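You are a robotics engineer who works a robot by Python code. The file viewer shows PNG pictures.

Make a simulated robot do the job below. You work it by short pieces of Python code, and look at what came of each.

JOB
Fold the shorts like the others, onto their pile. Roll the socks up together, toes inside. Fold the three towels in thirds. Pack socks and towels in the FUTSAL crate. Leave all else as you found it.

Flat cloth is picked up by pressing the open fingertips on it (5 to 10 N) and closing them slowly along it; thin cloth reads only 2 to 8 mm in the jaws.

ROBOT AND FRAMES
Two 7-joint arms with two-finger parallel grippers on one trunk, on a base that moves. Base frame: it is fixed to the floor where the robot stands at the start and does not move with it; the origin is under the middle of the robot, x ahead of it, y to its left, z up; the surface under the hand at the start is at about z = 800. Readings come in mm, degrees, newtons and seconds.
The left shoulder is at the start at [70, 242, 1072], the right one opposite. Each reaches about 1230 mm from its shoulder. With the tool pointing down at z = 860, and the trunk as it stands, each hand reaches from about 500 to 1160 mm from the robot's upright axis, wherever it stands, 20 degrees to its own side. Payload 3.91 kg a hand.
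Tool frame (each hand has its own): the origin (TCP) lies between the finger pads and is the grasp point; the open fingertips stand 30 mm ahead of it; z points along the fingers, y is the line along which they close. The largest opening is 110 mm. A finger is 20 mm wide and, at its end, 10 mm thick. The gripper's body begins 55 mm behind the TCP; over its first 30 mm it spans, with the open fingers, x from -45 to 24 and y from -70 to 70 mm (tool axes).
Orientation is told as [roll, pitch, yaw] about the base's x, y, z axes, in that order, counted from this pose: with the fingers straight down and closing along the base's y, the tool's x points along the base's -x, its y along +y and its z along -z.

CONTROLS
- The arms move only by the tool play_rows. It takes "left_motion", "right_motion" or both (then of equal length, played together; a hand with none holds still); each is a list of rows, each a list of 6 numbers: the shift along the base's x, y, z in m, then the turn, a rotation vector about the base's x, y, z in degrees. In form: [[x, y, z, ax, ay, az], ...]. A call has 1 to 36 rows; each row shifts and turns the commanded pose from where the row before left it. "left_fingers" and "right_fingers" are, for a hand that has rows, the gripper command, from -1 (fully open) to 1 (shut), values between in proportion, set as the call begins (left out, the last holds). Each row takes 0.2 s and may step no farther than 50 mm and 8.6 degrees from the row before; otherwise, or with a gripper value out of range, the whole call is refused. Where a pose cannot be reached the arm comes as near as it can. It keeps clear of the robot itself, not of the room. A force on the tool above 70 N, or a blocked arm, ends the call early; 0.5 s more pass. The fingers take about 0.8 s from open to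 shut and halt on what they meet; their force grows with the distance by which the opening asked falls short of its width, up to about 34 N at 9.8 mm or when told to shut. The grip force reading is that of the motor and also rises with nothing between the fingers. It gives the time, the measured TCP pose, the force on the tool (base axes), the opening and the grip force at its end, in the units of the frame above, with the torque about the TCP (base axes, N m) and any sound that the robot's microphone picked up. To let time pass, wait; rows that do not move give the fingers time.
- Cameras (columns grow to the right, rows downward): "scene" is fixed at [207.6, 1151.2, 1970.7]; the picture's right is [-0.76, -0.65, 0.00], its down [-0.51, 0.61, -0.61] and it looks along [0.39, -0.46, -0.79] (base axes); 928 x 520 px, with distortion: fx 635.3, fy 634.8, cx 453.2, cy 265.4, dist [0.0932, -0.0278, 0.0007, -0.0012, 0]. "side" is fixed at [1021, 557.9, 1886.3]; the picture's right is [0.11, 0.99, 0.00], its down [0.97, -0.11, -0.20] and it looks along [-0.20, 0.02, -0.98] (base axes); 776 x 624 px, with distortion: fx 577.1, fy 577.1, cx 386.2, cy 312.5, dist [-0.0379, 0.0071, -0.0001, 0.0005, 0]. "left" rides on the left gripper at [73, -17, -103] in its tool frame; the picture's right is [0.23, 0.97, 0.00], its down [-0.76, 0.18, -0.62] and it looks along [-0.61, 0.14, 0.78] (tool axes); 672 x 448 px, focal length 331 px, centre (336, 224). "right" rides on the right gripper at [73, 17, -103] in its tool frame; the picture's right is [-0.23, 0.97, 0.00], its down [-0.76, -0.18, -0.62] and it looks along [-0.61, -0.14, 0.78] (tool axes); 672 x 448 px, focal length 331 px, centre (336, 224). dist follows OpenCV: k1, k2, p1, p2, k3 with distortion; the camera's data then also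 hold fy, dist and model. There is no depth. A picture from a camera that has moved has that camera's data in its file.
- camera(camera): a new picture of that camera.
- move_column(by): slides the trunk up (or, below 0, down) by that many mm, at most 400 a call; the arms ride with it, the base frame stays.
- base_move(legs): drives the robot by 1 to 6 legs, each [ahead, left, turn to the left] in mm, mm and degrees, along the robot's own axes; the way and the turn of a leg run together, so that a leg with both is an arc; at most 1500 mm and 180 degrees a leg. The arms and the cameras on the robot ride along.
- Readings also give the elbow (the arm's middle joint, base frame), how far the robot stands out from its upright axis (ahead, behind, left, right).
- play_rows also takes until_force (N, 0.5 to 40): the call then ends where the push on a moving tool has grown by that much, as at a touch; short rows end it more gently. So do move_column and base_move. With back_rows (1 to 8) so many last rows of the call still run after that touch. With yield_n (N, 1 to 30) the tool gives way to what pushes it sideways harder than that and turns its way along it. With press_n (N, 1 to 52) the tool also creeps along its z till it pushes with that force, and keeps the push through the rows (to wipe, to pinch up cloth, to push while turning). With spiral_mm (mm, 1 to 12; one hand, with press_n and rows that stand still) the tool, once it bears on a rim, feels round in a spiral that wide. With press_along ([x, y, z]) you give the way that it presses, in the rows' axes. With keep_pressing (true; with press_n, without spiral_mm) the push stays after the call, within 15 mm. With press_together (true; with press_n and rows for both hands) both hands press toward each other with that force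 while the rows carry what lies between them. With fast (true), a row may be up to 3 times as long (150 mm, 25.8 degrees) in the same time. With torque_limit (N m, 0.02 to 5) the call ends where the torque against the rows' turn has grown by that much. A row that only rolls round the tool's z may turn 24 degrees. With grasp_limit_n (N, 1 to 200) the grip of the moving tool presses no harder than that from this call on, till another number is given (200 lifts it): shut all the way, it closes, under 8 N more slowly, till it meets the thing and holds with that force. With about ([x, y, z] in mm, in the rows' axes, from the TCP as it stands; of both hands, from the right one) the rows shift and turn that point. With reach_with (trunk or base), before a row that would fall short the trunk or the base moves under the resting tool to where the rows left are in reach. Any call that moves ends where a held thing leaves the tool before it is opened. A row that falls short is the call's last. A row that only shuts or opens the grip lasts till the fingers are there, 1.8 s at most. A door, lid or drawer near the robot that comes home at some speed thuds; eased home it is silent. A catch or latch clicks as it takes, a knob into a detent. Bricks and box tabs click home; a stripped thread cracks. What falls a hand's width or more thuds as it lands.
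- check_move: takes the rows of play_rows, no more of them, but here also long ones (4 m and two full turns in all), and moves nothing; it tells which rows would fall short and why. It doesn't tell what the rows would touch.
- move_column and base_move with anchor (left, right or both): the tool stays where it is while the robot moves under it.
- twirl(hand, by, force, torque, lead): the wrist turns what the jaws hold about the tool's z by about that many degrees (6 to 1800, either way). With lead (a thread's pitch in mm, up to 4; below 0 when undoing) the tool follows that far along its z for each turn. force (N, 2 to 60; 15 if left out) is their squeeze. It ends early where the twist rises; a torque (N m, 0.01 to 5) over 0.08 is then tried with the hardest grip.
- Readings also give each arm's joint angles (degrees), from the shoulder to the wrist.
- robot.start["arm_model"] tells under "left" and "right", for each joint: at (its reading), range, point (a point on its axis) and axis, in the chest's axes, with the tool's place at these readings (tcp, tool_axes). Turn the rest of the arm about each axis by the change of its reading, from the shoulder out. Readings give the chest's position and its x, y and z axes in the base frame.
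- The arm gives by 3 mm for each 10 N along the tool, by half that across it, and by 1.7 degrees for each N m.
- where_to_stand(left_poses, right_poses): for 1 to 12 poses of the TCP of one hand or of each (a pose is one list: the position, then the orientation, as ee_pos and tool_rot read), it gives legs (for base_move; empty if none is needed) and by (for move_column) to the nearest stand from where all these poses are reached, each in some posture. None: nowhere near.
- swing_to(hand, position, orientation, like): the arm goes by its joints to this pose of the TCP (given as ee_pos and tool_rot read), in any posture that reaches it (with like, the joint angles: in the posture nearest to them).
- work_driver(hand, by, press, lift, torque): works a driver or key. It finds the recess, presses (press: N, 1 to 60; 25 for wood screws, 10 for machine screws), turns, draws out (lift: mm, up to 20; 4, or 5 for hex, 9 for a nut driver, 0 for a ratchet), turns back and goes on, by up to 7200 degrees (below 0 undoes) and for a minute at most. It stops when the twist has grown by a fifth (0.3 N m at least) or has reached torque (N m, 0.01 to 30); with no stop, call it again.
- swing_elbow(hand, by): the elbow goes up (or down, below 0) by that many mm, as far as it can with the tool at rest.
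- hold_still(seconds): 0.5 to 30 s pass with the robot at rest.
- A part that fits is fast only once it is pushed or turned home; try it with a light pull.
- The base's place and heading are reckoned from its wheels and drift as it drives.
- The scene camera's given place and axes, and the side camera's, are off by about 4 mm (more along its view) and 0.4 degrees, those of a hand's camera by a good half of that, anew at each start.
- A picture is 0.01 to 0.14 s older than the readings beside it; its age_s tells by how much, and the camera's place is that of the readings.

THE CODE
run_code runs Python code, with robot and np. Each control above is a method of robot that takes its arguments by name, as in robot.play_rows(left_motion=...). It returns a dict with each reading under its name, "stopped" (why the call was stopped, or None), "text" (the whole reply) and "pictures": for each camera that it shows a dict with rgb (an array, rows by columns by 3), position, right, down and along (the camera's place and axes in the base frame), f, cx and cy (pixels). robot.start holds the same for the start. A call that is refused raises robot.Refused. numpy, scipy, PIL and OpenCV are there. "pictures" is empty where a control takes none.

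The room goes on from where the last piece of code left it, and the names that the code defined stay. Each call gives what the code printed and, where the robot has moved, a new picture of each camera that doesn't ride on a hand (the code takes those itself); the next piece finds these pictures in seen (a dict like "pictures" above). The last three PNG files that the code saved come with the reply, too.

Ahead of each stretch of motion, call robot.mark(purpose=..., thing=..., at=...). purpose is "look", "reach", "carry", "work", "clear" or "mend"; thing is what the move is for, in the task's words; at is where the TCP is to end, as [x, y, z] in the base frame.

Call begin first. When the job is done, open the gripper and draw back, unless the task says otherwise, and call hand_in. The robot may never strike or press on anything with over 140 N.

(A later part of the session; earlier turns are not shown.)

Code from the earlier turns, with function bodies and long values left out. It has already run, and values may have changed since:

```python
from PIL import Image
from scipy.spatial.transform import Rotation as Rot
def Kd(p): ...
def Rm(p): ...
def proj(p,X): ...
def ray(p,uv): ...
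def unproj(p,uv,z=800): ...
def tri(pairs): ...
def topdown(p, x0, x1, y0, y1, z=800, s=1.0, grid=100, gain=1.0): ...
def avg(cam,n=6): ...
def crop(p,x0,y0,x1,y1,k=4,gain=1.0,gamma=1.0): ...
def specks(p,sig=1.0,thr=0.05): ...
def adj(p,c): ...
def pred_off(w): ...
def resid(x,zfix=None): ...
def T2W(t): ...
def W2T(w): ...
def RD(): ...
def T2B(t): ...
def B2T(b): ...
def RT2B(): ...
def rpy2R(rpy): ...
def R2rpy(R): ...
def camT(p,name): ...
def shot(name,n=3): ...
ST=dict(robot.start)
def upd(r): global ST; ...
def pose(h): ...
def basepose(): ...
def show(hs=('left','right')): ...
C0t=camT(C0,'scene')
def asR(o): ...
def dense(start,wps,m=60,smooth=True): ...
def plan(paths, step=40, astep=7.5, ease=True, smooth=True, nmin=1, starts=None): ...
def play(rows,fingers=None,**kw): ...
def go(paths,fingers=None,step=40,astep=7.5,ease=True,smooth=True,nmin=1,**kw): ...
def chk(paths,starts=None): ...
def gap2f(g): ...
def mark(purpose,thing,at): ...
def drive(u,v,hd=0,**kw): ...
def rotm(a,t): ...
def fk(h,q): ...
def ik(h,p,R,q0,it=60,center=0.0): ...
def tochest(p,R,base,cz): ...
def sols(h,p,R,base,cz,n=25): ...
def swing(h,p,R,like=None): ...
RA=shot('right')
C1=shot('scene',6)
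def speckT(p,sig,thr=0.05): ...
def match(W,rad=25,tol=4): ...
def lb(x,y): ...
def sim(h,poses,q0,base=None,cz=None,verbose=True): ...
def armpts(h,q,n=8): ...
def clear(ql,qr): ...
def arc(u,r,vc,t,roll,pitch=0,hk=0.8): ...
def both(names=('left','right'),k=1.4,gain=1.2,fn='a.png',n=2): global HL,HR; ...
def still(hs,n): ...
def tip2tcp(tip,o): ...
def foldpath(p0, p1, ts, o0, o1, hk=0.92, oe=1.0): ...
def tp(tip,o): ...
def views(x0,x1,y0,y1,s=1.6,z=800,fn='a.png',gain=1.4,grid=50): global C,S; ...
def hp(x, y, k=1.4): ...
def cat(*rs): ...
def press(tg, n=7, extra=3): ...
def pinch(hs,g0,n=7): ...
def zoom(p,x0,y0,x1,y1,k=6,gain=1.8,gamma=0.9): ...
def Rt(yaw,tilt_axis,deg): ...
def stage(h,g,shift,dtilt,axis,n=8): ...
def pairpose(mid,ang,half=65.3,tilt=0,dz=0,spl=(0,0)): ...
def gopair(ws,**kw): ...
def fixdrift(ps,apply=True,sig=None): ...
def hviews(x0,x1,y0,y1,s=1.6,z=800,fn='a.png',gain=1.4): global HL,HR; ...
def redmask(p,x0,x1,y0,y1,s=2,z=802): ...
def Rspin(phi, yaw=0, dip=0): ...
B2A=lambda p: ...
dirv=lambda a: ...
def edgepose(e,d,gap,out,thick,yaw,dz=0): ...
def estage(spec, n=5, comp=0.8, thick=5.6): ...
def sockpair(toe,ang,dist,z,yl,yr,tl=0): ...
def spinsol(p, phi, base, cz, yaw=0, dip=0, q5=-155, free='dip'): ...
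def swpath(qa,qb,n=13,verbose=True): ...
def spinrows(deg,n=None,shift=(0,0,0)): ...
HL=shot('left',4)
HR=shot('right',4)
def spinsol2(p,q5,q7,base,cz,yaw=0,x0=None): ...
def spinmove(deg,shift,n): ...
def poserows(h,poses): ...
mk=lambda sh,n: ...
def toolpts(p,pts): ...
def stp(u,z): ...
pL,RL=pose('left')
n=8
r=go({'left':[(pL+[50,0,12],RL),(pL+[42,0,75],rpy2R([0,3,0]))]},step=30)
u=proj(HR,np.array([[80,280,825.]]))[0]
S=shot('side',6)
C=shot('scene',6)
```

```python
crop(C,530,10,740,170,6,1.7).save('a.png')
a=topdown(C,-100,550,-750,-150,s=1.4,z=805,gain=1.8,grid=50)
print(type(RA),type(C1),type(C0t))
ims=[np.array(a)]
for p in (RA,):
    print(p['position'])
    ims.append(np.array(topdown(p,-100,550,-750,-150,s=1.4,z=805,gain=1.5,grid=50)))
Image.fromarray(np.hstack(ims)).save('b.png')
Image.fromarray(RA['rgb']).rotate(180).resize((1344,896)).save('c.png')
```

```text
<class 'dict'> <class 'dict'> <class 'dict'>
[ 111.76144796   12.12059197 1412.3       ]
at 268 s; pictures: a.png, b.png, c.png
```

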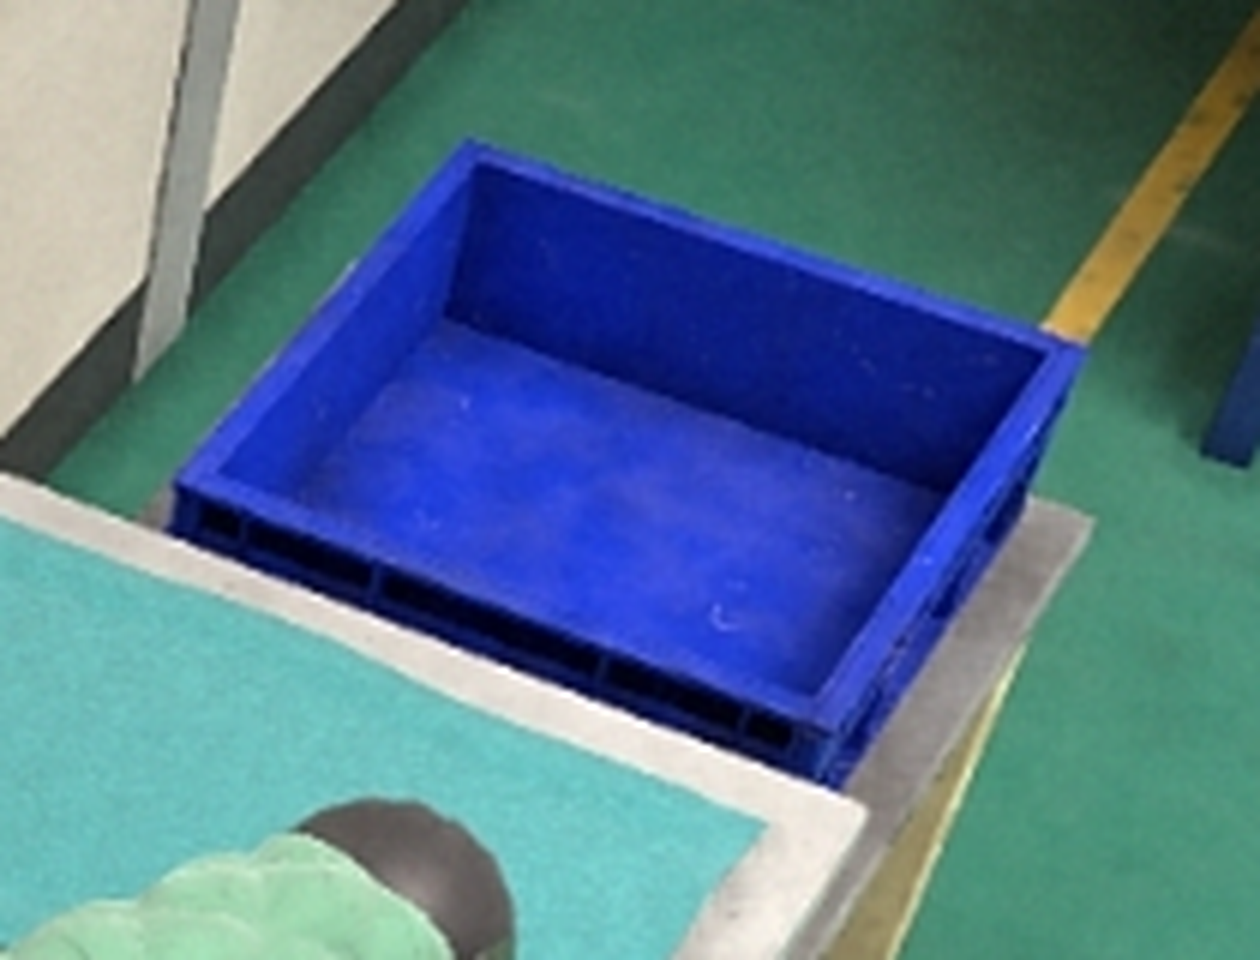

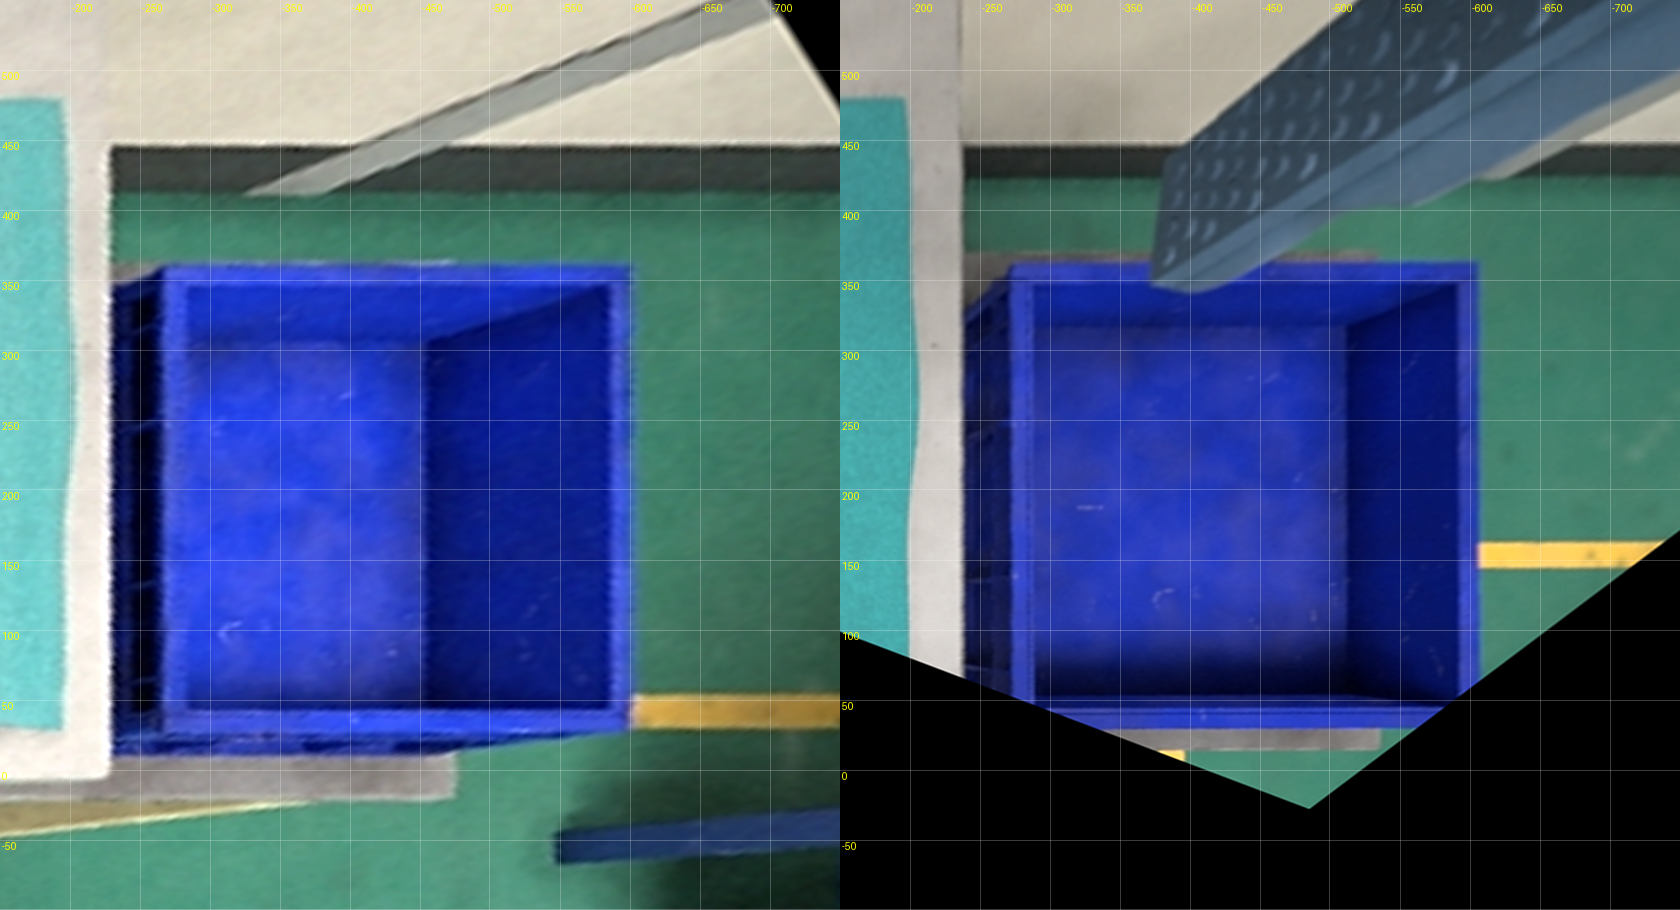

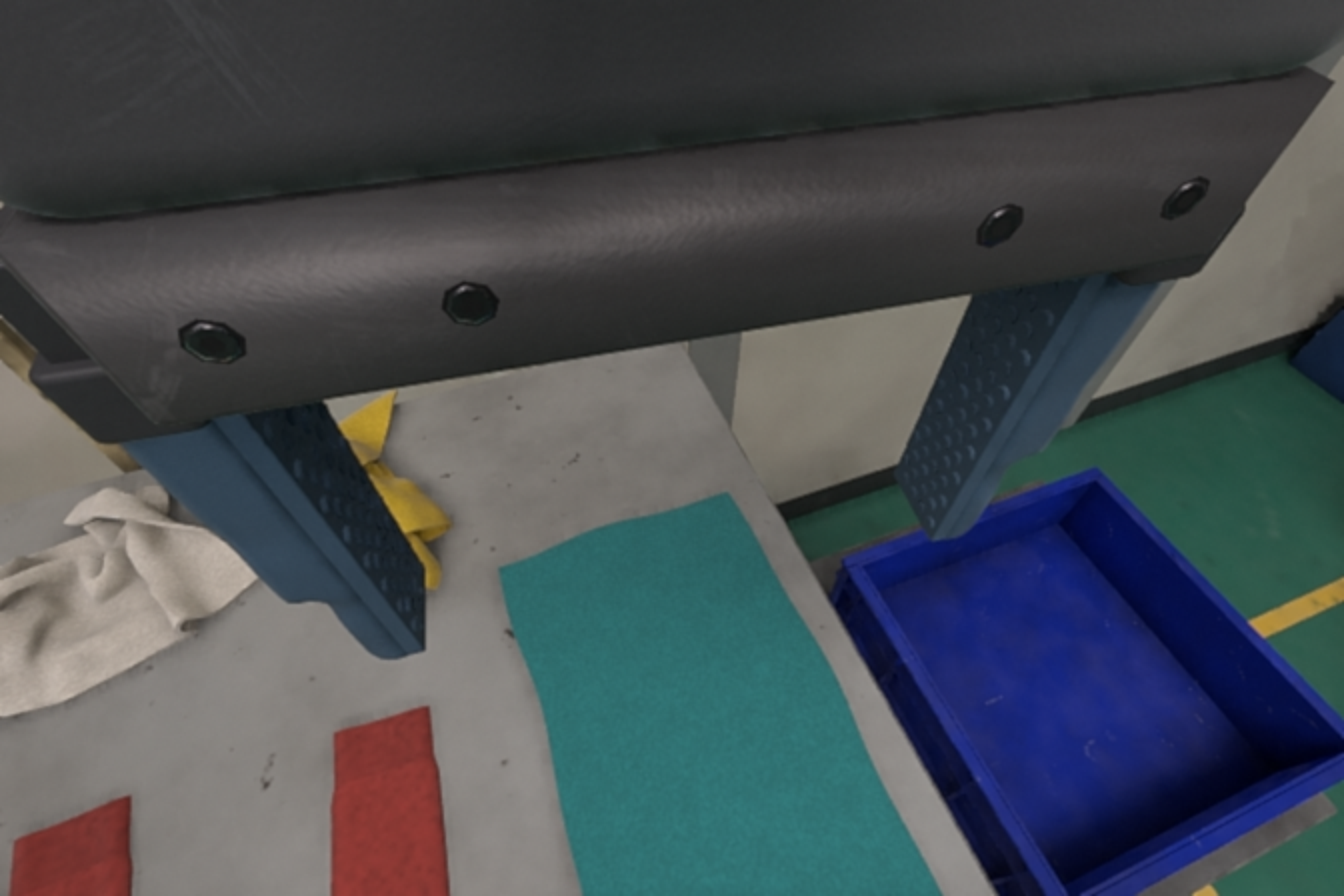

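```python
QN=np.array([80,43,-108,101,76,-67,62.])
def trysim(poses,base,cz,q0=None):
    for h,i in (('left',0),('right',1)):
        q=QN.copy(); q[6]=-28
        sim(h,[p[i] for p in poses],q if q0 is None else q0[i],base,cz)
for base,cz in (((-430,-70,0),1300),((-400,-70,0),1300),((-400,20,0),1300)):
    print(base,cz)
    trysim([pairpose([90,-70,1050],0,115),pairpose([58,-70,800],0,113),pairpose([180,-70,930],0,113,tilt=0),pairpose([300,-70,825],0,113,tilt=35),pairpose([450,-70,800],0,113),pairpose([200,-70,830],0,113,tilt=-35)],base,cz)
```

```text
(-430, -70, 0) 1300
l [  90   45 1080] q [ 93  47 -98 136  88 -84  -1] err 0.0 0.0 margin 8 j 4 elb [ 461.  606. 1322.]
l [ 58  43 830] q [  68   44 -104  129   59  -78    0] err 0.0 0.0 margin 15 j 4 elb [ 442.  592. 1143.]
l [180  43 960] q [ 79  44 -96 122  76 -83 -11] err 0.0 0.0 margin 22 j 4 elb [ 470.  587. 1222.]
l [317  43 850] q [ 74  29 -98  80 106 -94 -39] err 0.0 0.0 margin 21 j 6 elb [ 533.  469. 1163.]
l [450  43 830] q [ 73  28 -94  77  78 -75 -39] err 0.0 0.0 margin 40 j 6 elb [ 536.  459. 1157.]
l [183  43 855] q [ 63  45 -99 127  23 -80   3] err 0.1 0.0 margin 17 j 4 elb [ 427.  594. 1115.]
r [  90 -185 1080] q [ 93  47 -98 136  88 -85  -1] err 0.0 0.0 margin 8 j 4 elb [ 459. -616. 1319.]
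r [  58 -183  830] q [  68   45 -104  129   59  -78    0] err 0.0 0.0 margin 15 j 4 elb [ 439. -602. 1141.]
r [ 180 -183  960] q [ 79  44 -96 122  76 -83 -11] err 0.0 0.0 margin 22 j 4 elb [ 468. -597. 1220.]
r [ 317 -183  850] q [ 74  29 -98  80 106 -95 -40] err 0.0 0.0 margin 20 j 6 elb [ 532. -479. 1162.]
r [ 450 -183  830] q [ 73  28 -94  77  78 -75 -39] err 0.0 0.0 margin 40 j 6 elb [ 535. -469. 1155.]
r [ 183 -183  855] q [ 63  45 -99 127  23 -80   2] err 0.1 0.0 margin 17 j 4 elb [ 425. -604. 1113.]
(-400, -70, 0) 1300
l [  90   45 1080] q [ 93  47 -98 139  87 -84   2] err 0.0 0.0 margin 5 j 4 elb [ 459.  608. 1321.]
l [ 58  43 830] q [  67   45 -105  132   57  -79    3] err 0.0 0.0 margin 12 j 4 elb [ 437.  595. 1137.]
l [180  43 960] q [ 78  45 -96 126  75 -83  -8] err 0.0 0.0 margin 18 j 4 elb [ 464.  593. 1220.]
l [317  43 850] q [ 73  31 -98  85 106 -93 -37] err 0.0 0.0 margin 22 j 6 elb [ 524.  486. 1162.]
l [450  43 830] q [ 73  30 -95  82  77 -75 -36] err 0.0 0.0 margin 40 j 6 elb [ 527.  477. 1157.]
l [183  43 855] q [ 62  45 -99 130  21 -82   4] err 0.1 0.0 margin 14 j 4 elb [ 420.  597. 1108.]
r [  90 -185 1080] q [ 93  47 -98 139  87 -85   2] err 0.0 0.0 margin 5 j 4 elb [ 457. -618. 1318.]
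r [  58 -183  830] q [  67   45 -105  132   57  -79    2] err 0.0 0.0 margin 12 j 4 elb [ 434. -605. 1135.]
r [ 180 -183  960] q [ 79  45 -97 126  75 -83  -8] err 0.0 0.0 margin 18 j 4 elb [ 462. -603. 1217.]
r [ 317 -183  850] q [ 73  31 -98  85 106 -93 -37] err 0.0 0.0 margin 22 j 6 elb [ 523. -496. 1160.]
r [ 450 -183  830] q [ 73  30 -95  82  77 -75 -36] err 0.0 0.0 margin 40 j 6 elb [ 526. -487. 1155.]
r [ 183 -183  855] q [ 62  46 -99 130  21 -82   4] err 0.1 0.0 margin 14 j 4 elb [ 417. -607. 1106.]
(-400, 20, 0) 1300
l [  90   45 1080] q [ 93  34 -98 135  88 -84  10] err 0.0 0.0 margin 9 j 4 elb [ 529.  514. 1328.]
l [ 58  43 830] q [  70   33 -108  128   59  -79   11] err 0.0 0.0 margin 16 j 4 elb [ 505.  502. 1133.]
l [180  43 960] q [ 81  34 -99 122  77 -82  -1] err 0.0 0.0 margin 22 j 4 elb [ 525.  511. 1227.]
l [317  43 850] q [ 73  23 -98  82 107 -92 -33] err 0.0 0.0 margin 23 j 6 elb [ 551.  419. 1153.]
l [450  43 830] q [ 73  22 -96  79  77 -75 -31] err 0.0 0.0 margin 40 j 6 elb [ 555.  410. 1154.]
l [183  43 855] q [  66   34 -104  126   23  -87   11] err 0.0 0.0 margin 18 j 4 elb [ 491.  508. 1108.]
r [  90 -185 1080] q [ 93  60 -98 141  87 -86  -9] err 0.0 0.0 margin 3 j 4 elb [ 365. -696. 1310.]
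r [  58 -183  830] q [  64   57 -102  134   56  -77   -8] err 0.1 0.0 margin 10 j 4 elb [ 350. -681. 1153.]
r [ 180 -183  960] q [ 76  56 -93 128  75 -84 -17] err 0.0 0.0 margin 16 j 4 elb [ 388. -671. 1216.]
r [ 317 -183  850] q [ 73  38 -98  87 104 -95 -42] err 0.0 0.0 margin 20 j 6 elb [ 489. -554. 1169.]
r [ 450 -183  830] q [ 72  37 -93  84  77 -75 -41] err 0.0 0.0 margin 40 j 6 elb [ 492. -545. 1158.]
r [ 183 -183  855] q [ 58  57 -95 132  20 -75  -3] err 0.0 0.0 margin 12 j 4 elb [ 337. -680. 1124.]
at 268 s; pictures: none, as the robot has not moved
```

```python
b=basepose(); cz=ST['chest position'][2]
BT=np.array([-440,-30,0.])
def rel(pose_,bt,b,dz=0):
    Rr=Rot.from_euler('z',b[2]-bt[2],degrees=True).as_matrix()
    return Rr@(pose_[0]-np.r_[bt[:2],0])+np.r_[b[:2],dz],Rr@pose_[1]
w=pairpose([130,-70,1010],0,116)
tl=rel(w[0],BT,b,104); tr=rel(w[1],BT,b,104); print(tl[0],tr[0])
q=QN.copy(); q[6]=-20
qr=sim('right',[tr],q)[0][0]; ql=sim('left',[tl],ST['left_joint angles'])[0][0]
q0=np.array(ST['right_joint angles']); print(q0); print(swpath(q0,qr))
Rb=Rot.from_euler('z',b[2],degrees=True).as_matrix()
for t in np.linspace(0,1,11):
    qq=q0+(qr-q0)*t; p,R,pts,_=fk('right',qq); W=lambda x:Rb@(x+[14,5,0])+[b[0],b[1],cz]
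    print(round(t,1),'tip',W(p+R[:,2]*30).round(),'wrist',W(pts[5]).round(),'elb',W(pts[3]).round(),'clear',round(clear(ql,qq)))
chk({'left':[(pose('left')[0]+[-10,60,90],rpy2R([0,0,-10])),tl]})
```

```text
[  14.83846088  618.91004693 1144.        ] [ -84.66845936  409.3333955  1144.        ]
r [ -85  409 1144] q [ 89  51 -99 130  84 -83 -10] err 0.0 0.0 margin 14 j 4 elb [ 433. -642. 1396.]
l [  15  619 1144] q [  95   40 -105  128   86  -78   -2] err 0.0 0.0 margin 16 j 4 elb [ 500.  557. 1438.]
[ -9.2  27.  -15.5 101.8 146.1  -8.  147.7]
[[ -23.  281.  843.]
 [  36.  344.  928.]
 [  68.  409. 1002.]
 [  77.  469. 1060.]
 [  69.  521. 1100.]
 [  51.  559. 1123.]
 [  28.  581. 1132.]
 [   4.  586. 1131.]
 [ -18.  574. 1126.]
 [ -37.  547. 1122.]
 [ -54.  508. 1122.]
 [ -69.  461. 1129.]
 [ -85.  409. 1144.]]
(206, 0)
0.0 tip [  7. 281. 843.] wrist [-213.  280.  844.] elb [-703.  348.  918.] clear 485
0.1 tip [ 73. 365. 949.] wrist [-135.  303.  916.] elb [-636.  299.  926.] clear 383
0.2 tip [  98.  450. 1034.] wrist [-80. 329. 989.] elb [-573.  252.  948.] clear 283
0.3 tip [  92.  525. 1091.] wrist [ -44.  356. 1057.] elb [-516.  208.  983.] clear 202
0.4 tip [  68.  580. 1120.] wrist [ -24.  380. 1118.] elb [-468.  167. 1028.] clear 142
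0.5 tip [  36.  610. 1126.] wrist [ -17.  401. 1170.] elb [-429.  131. 1082.] clear 106
0.6 tip [   3.  612. 1117.] wrist [ -20.  415. 1214.] elb [-402.  100. 1142.] clear 96
0.7 tip [ -25.  587. 1104.] wrist [ -29.  423. 1251.] elb [-385.   74. 1206.] clear 111
0.8 tip [ -48.  541. 1096.] wrist [ -44.  424. 1282.] elb [-380.   53. 1271.] clear 141
0.9 tip [ -67.  479. 1098.] wrist [ -63.  419. 1309.] elb [-386.   38. 1335.] clear 183
1.0 tip [ -85.  409. 1114.] wrist [ -85.  409. 1334.] elb [-402.   27. 1396.] clear 232
every row is in reach
at 268 s; pictures: scene, side
```

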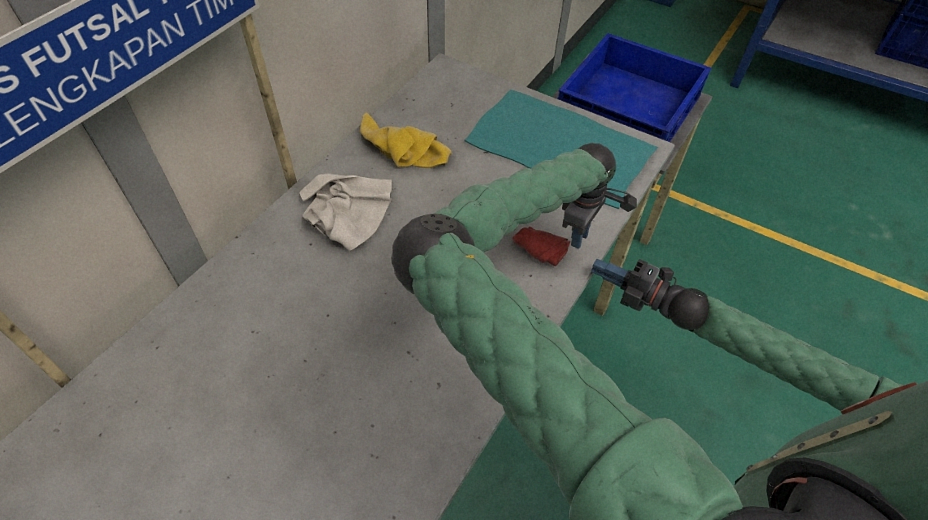

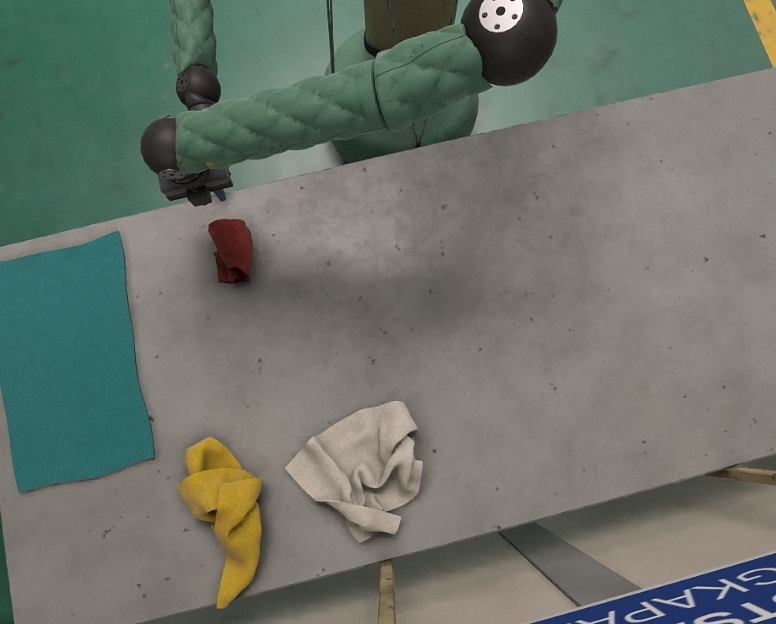

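```python
w=pairpose([130,-70,1010],0,116); 
tl=rel((w[0][0]+[0,60,0],w[0][1]),BT,b,104); ql=sim('left',[tl],ST['left_joint angles'])[0][0]
res=[]
for uu in (100,180,260):
  for vv in (-190,-280,-370):
    for zz in (980,1060):
      for tilt in (0,-20):
        R=Rot.from_euler('y',tilt,degrees=True).as_matrix()@rpy2R([0,0,90])
        t=rel(tp([uu,vv,zz],R),BT,b,104); q=QN.copy(); q[6]=-20
        qr,e,ea,mg=sim('right',[t],q,verbose=False)[0]
        dev=swpath(q0,qr,verbose=False); cl=min(clear(ql,q0+(qr-q0)*s) for s in np.linspace(0,1,11))
        res.append((dev[0],round(cl),uu,vv,zz,tilt,round(mg),qr.round()))
for x in sorted(res,key=lambda x:x[0])[:14]: print(x)
print([x for x in res if x[2:6]==(100,-280,980,0)])
```

```text
l [  41  673 1144] q [  95   47 -106  130   86  -78   -7] err 0.1 0.0 margin 14 j 4 elb [ 456.  611. 1437.]
(206, 170, 180, -190, 980, 0, 20, array([ 87.,  49., -99., 124.,  82., -82., -15.]))
(208, 170, 180, -190, 980, -20, 12, array([  85.,   52., -100.,  132.,   58.,  -80.,   -5.]))
(208, 159, 180, -190, 1060, 0, 19, array([ 94.,  50., -98., 125.,  90., -85., -15.]))
(209, 154, 180, -190, 1060, -20, 10, array([ 93.,  52., -98., 134.,  67., -82.,  -6.]))
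(211, 195, 260, -190, 980, 0, 31, array([ 87.,  46., -98., 113.,  84., -82., -22.]))
(212, 158, 100, -190, 980, 0, 11, array([  86.,   52., -100.,  133.,   80.,  -82.,   -8.]))
(212, 189, 260, -190, 980, -20, 21, array([ 85.,  49., -99., 123.,  61., -77., -12.]))
(213, 158, 100, -190, 980, -20, 2, array([  84.,   53., -102.,  142.,   55.,  -83.,    2.]))
(214, 149, 100, -190, 1060, 0, 9, array([ 94.,  52., -98., 135.,  89., -85.,  -8.]))
(215, 173, 260, -190, 1060, -20, 20, array([ 92.,  50., -97., 124.,  69., -80., -13.]))
(216, 141, 100, -190, 1060, -20, 1, array([ 93.,  54., -99., 143.,  66., -85.,   2.]))
(216, 183, 260, -190, 1060, 0, 30, array([ 94.,  46., -97., 114.,  91., -85., -22.]))
(229, 222, 100, -280, 1060, -20, 0, array([ 83.,  68., -88., 144.,  65., -85., -12.]))
(239, 214, 180, -280, 1060, -20, 9, array([ 92.,  64., -97., 135.,  68., -80., -16.]))
[(252, 214, 100, -280, 980, 0, 10, array([ 86.,  63., -99., 134.,  80., -82., -18.]))]
at 268 s; pictures: none, as the robot has not moved
```

```python
w=pairpose([130,-70,1010],0,116); tl=rel(w[0],BT,b,104); tr=rel(w[1],BT,b,104)
ql=sim('left',[tl],ST['left_joint angles'],verbose=False)[0][0]
q=QN.copy(); q[6]=-20; qr=sim('right',[tr],q,verbose=False)[0][0]
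pR,RR=pose('right')
for roll,dip,yaw in ((-140,10,0),(-140,25,-10),(-170,25,-15),(-170,10,-20)):
    PS=[]
    for t in np.linspace(0,1,22)[1:]:
        PS.append((pR+np.array([-50,60,170])*t,Rspin(91.5+roll*t,yaw*t,1+dip*t*t)))
    qq=q0.copy()
    for p,R in PS:
        pc,Rc=tochest(p,R,b,cz); qq,e,ea,pts=ik('right',pc,Rc,qq)
    print(roll,dip,yaw,qq.round(),swpath(qq,qr,verbose=False),round(min(clear(ql,qq+(qr-qq)*s) for s in np.linspace(0,1,11))))
    rr=poserows('right',PS); print('  ',np.linalg.norm(rr[:,3:],axis=1).max().round(1),robot.check_move(right_motion=rr.round(6).tolist())['text'][:200])
```

```text
-140 10 0 [ 20.  64. -62. 129. 139.  36.  45.] (133, 0) 177
   6.7 every row is in reach
-140 25 -10 [ 36.  64. -76. 133. 164.  54.  34.] (146, 0) 158
   6.9 every row is in reach
-170 25 -15 [ 33.  62. -73. 133. 164.  60.   4.] (156, 0) 147
   8.2 every row is in reach
-170 10 -20 [ 16.  56. -59. 131. 141.  59.   9.] (169, 0) 135
   8.2 every row is in reach
at 268 s; pictures: scene, side
```

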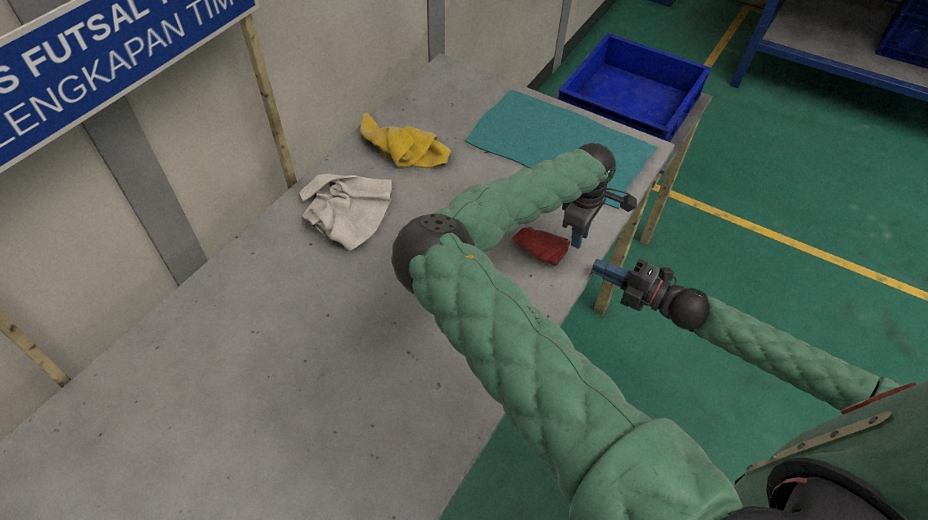

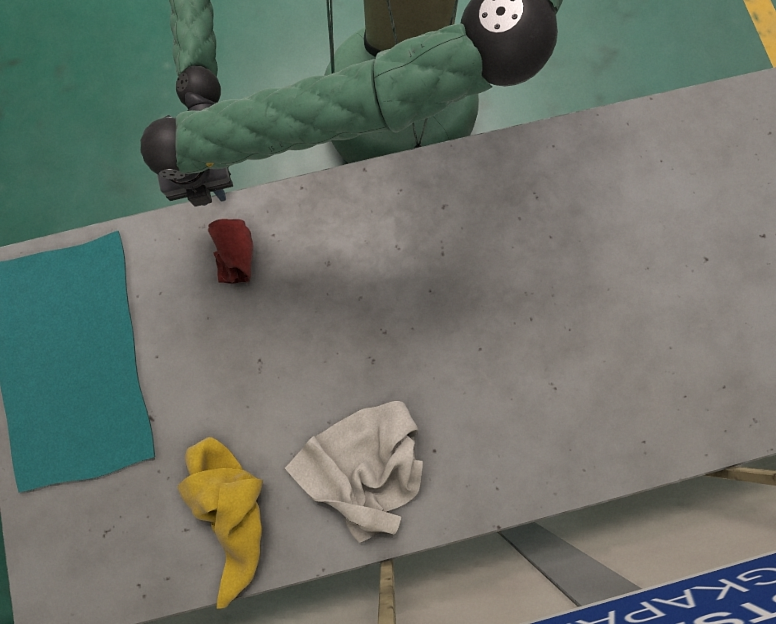

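```python
W=lambda x:Rb@(x+[14,5,0])+[b[0],b[1],cz]
out=[]
rs=np.random.default_rng(0)
for i in range(400):
    qm=np.array([rs.uniform(55,90),rs.uniform(35,60),rs.uniform(-100,-65),rs.uniform(105,130),rs.uniform(40,90),rs.uniform(-90,-55),rs.uniform(-25,10)])
    p,R,pts,_=fk('right',qm); P=W(p); Rw=Rb@R
    ang=np.degrees(Rot.from_matrix(Rw@tr[1].T).magnitude())
    if P[2]<1060 or ang>35: continue
    dev=swpath(q0,qm,verbose=False)[0]
    cl=min(clear(ql,q0+(qm-q0)*s) for s in np.linspace(0,1,8))
    out.append((dev,round(cl),round(ang),P.round(),qm.round()))
for x in sorted(out,key=lambda x:x[0]-x[1]*0.5+x[2])[:12]: print(x)
```

```text
(120, 247, 30, array([ 126.,  341., 1165.]), array([ 65.,  45., -66., 107.,  79., -73., -20.]))
(115, 232, 31, array([  85.,  368., 1100.]), array([ 60.,  42., -66., 106.,  82., -84.,  -7.]))
(103, 188, 28, array([ 158.,  449., 1093.]), array([ 74.,  38., -86., 105.,  77., -60., -20.]))
(106, 204, 35, array([ 166.,  410., 1212.]), array([ 70.,  39., -68., 109.,  70., -72., -11.]))
(82, 150, 33, array([   3.,  474., 1080.]), array([ 62.,  49., -79., 126.,  63., -61.,  -7.]))
(86, 151, 32, array([  41.,  450., 1154.]), array([ 67.,  44., -71., 116.,  87., -79.,   1.]))
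(131, 227, 26, array([  26.,  357., 1065.]), array([ 58.,  52., -72., 121.,  57., -70., -24.]))
(89, 155, 32, array([ -11.,  456., 1181.]), array([ 62.,  50., -66., 126.,  86., -72., -22.]))
(112, 182, 28, array([  87.,  410., 1106.]), array([ 72.,  46., -84., 114.,  76., -61., -20.]))
(117, 177, 21, array([  99.,  411., 1187.]), array([ 75.,  42., -76., 110.,  87., -77., -21.]))
(110, 176, 28, array([ 131.,  430., 1122.]), array([ 77.,  42., -87., 109.,  78., -60., -20.]))
(96, 160, 34, array([  54.,  442., 1123.]), array([ 66.,  41., -73., 113.,  86., -83.,   6.]))
at 268 s; pictures: none, as the robot has not moved
```

```python
qm=np.array([68,47,-73,114,76,-74,-17.]); p,R,_,_=fk('right',qm); P=W(p); Rw=Rb@R
print(P.round(),R2rpy(Rw).round(),swpath(q0,qm,verbose=False),min(clear(ql,q0+(qm-q0)*s) for s in np.linspace(0,1,8)))
mark('reach','teal towel',[58,43,831])
r=go({'left':[(pose('left')[0]+[-10,70,100],rpy2R([0,0,-18])),tl]},{'left':gap2f(36)},step=45,astep=8.3); show(['left'])
mark('reach','teal towel',[58,-183,831])
r=swing('right',P,Rw,like=qm); show(['left','right'])
```

```text
[  79.  375. 1144.] [ -8. -21.  57.] (123, 0) 200.7785188959527
t 272.3 stopped None base [-532.7  794.7  -25.4] chest z 1402.8
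left [  14.8  619.8 1144.3] [  -0.5   -0.3 -115.5] F [0.6 0.1 0.1] gap 35.9 grip 0.1 q [99, 39, -108, 128, 88, -76, -2] elb [ 164. 1084. 1461.]
t 278.6 stopped None base [-532.7  794.7  -25.4] chest z 1404.5
left [  14.9  619.4 1144.3] [  -0.5   -0.3 -115.5] F [0.5 0.  0. ] gap 35.9 grip 0.0 q [99, 39, -108, 128, 88, -76, -2] elb [ 164. 1084. 1463.]
right [  78.6  375.1 1143.6] [ -8.  -21.4  57.2] F [0.2 1.4 0.1] gap 8.1 grip 0.0 q [67, 47, -71, 115, 75, -75, -17] elb [-400.   56. 1263.]
at 279 s; pictures: scene, side
```

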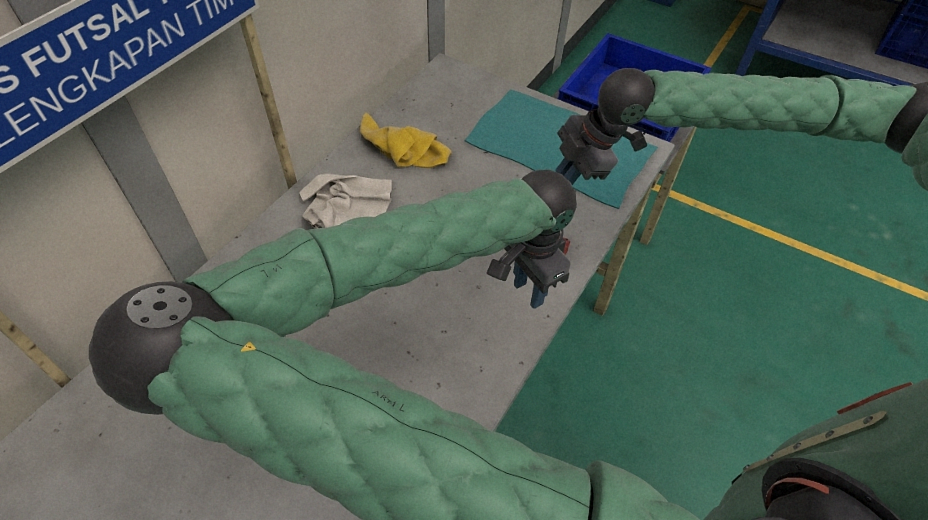

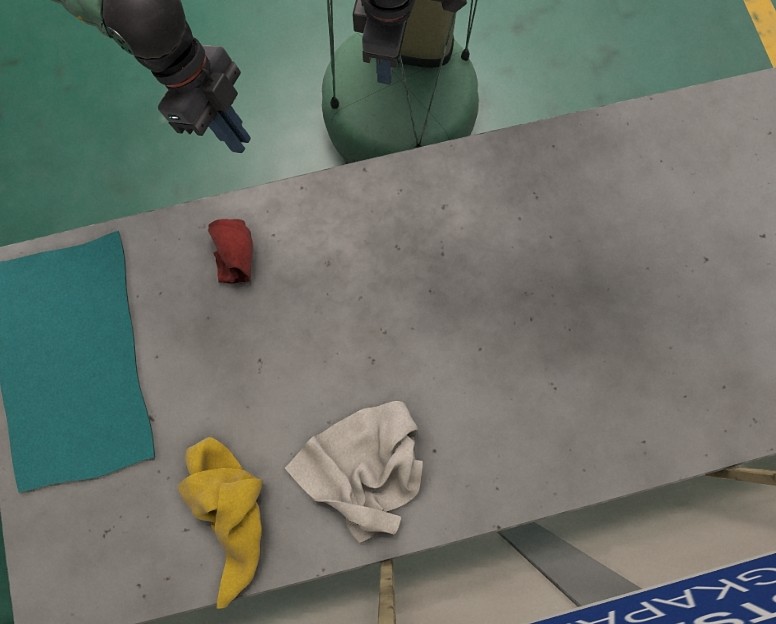

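```python
mark('reach','teal towel',[58,-70,831])
r=drive(-440,-30,0); print(r['stopped'])
r=upd(robot.move_column(by=-100)); show(['left','right'])
both(fn='a.png',k=1.2)
fixdrift([HL,HR]); show(['left','right'])
both(fn='a.png',k=1.2)
Image.fromarray(np.hstack([np.array(topdown(p,-50,520,-260,150,s=1.7,z=801,gain=1.2,grid=50)) for p in (HL,HR)])).save('b.png')
```

```text
None
t 285.5 stopped None base [-441.2  -16.5   -0.9] chest z 1303.7
left [ 132.2   47.8 1044.4] [ -0.5  -0.3 -90.9] F [ 0.3 -0.1  0. ] gap 35.9 grip 0.1 q [99, 40, -108, 128, 88, -76, -2] elb [  74.  533. 1363.]
right [ 291.5 -148.3 1044.9] [ -8.  -21.3  81.8] F [-0.2  1.  -0.1] gap 8.1 grip 0.0 q [67, 47, -71, 115, 75, -75, -17] elb [ -10. -638. 1163.]
drift fix [-9.74  3.16 -0.04] 24 med res 0.51
t 285.5 stopped None base [-451.   -12.7   -0.9] chest z 1303.7
left [ 122.4   51.1 1044.4] [ -0.5  -0.3 -90.9] F [ 0.3 -0.1  0. ] gap 35.9 grip 0.1 q [99, 40, -108, 128, 88, -76, -2] elb [  65.  537. 1363.]
right [ 281.6 -145.  1044.9] [ -8.  -21.3  81.8] F [-0.2  1.  -0.1] gap 8.1 grip 0.0 q [67, 47, -71, 115, 75, -75, -17] elb [ -20. -634. 1163.]
at 285 s; pictures: scene, side, a.png, b.png
```

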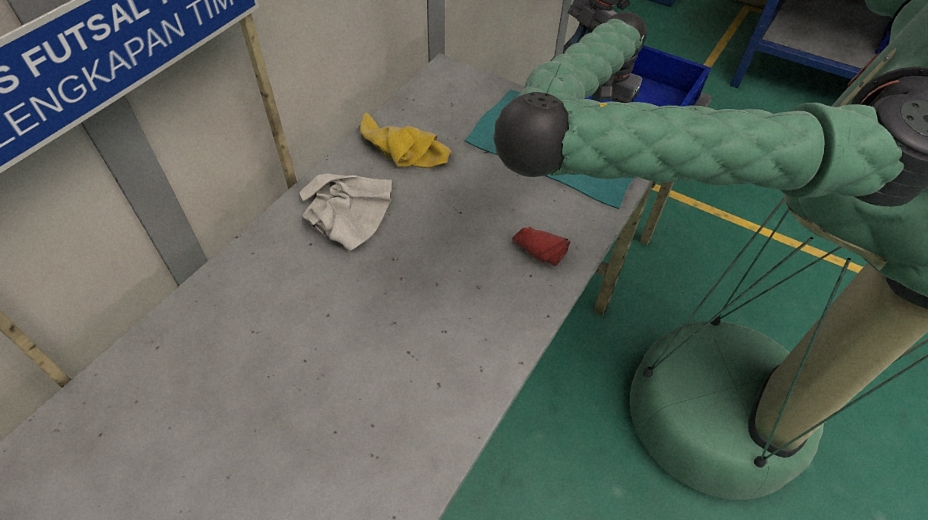

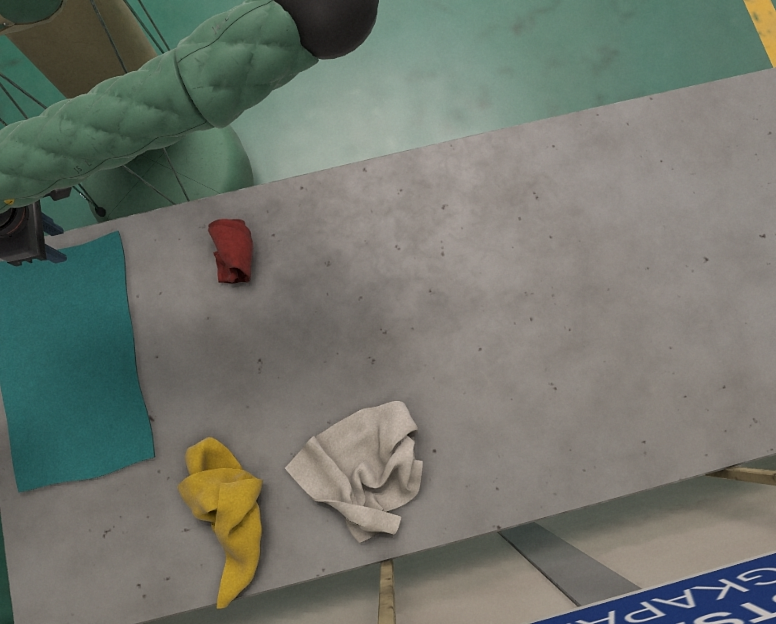

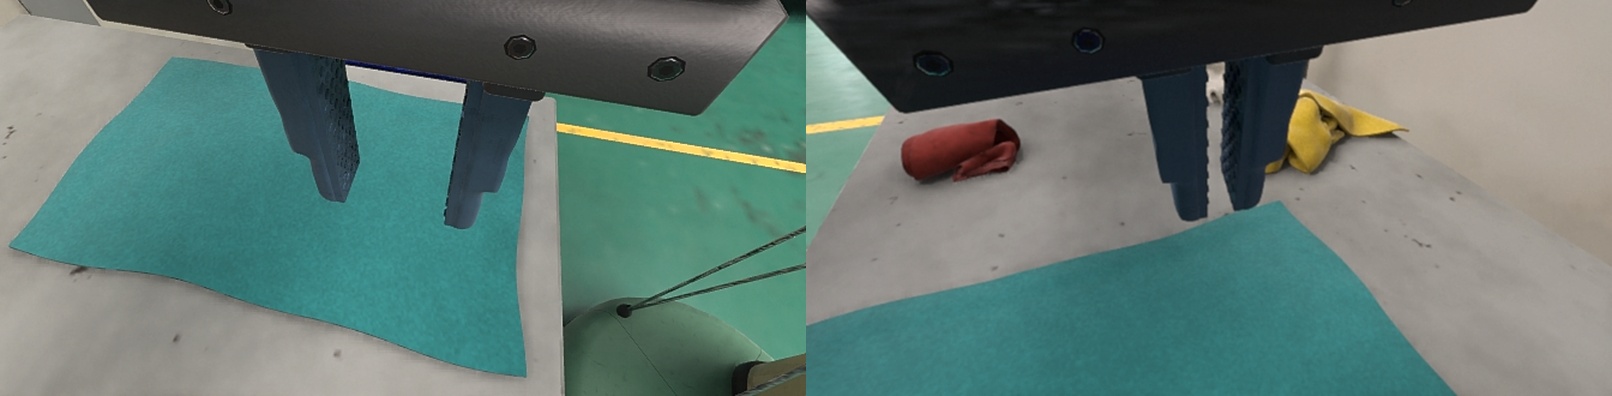

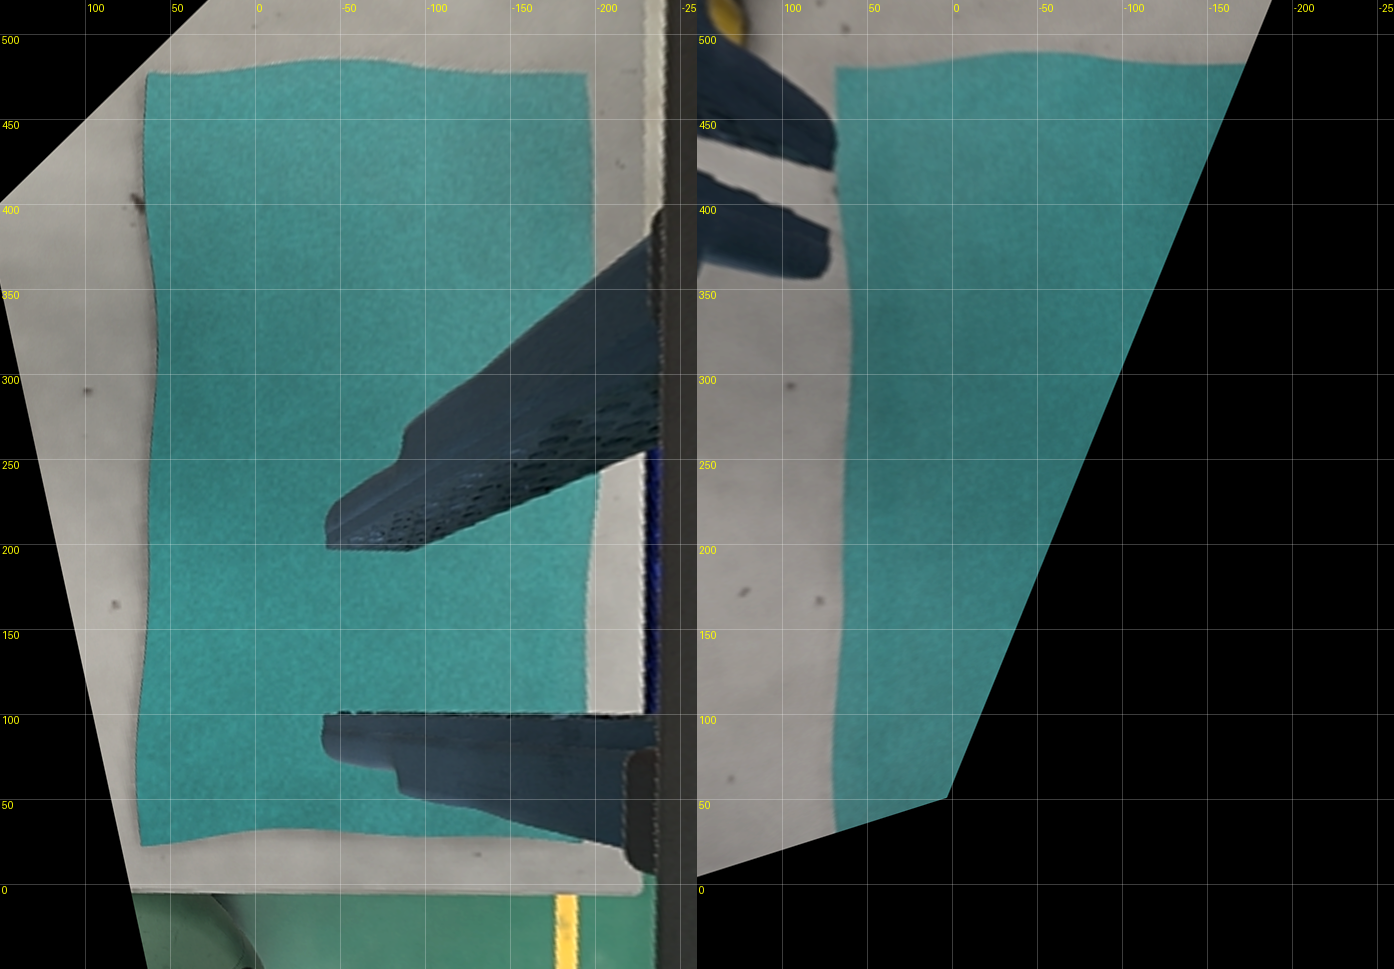

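```python
dN=dirv(180); TH=2.4
eL=np.array([24.5,52]); eR=np.array([26,-176])
hl=edgepose(eL,dN,38,5,TH,-90,24); hr=edgepose(eR,dN,38,5,TH,90,24)
mark('reach','teal towel',(hl[0]+hr[0])/2-[0,0,24])
r=go({'left':[(hl[0]+[15,0,70],hl[1]),hl],'right':[(hr[0]+[35,3,80],hr[1]),hr]},{'left':gap2f(38),'right':gap2f(38)},step=45); show(['left','right'])
both(fn='a.png')
Image.fromarray(np.hstack([np.array(topdown(HL,-20,130,-20,130,s=5,z=802,gain=1.2,grid=10)),np.array(topdown(HR,-20,130,-250,-100,s=5,z=802,gain=1.2,grid=10))])).save('b.png')
```

```text
t 288.4 stopped None base [-451.   -12.7 -130.9] chest z 1305.6
left [ 37.9  52.1 854.4] [  3.   -0.1 -90.3] F [0.3 0.1 0.1] gap 38.9 grip 0.1 q [84, 36, -119, 131, 60, -70, 13] elb [  80.  511. 1241.]
right [  38.  -175.9  854.5] [-3.1 -0.1 90.1] F [ 0.2  0.3 -0.2] gap 38.1 grip 0.1 q [56, 51, -88, 133, 54, -86, -8] elb [ -87. -662. 1100.]
at 288 s; pictures: scene, side, a.png, b.png
```

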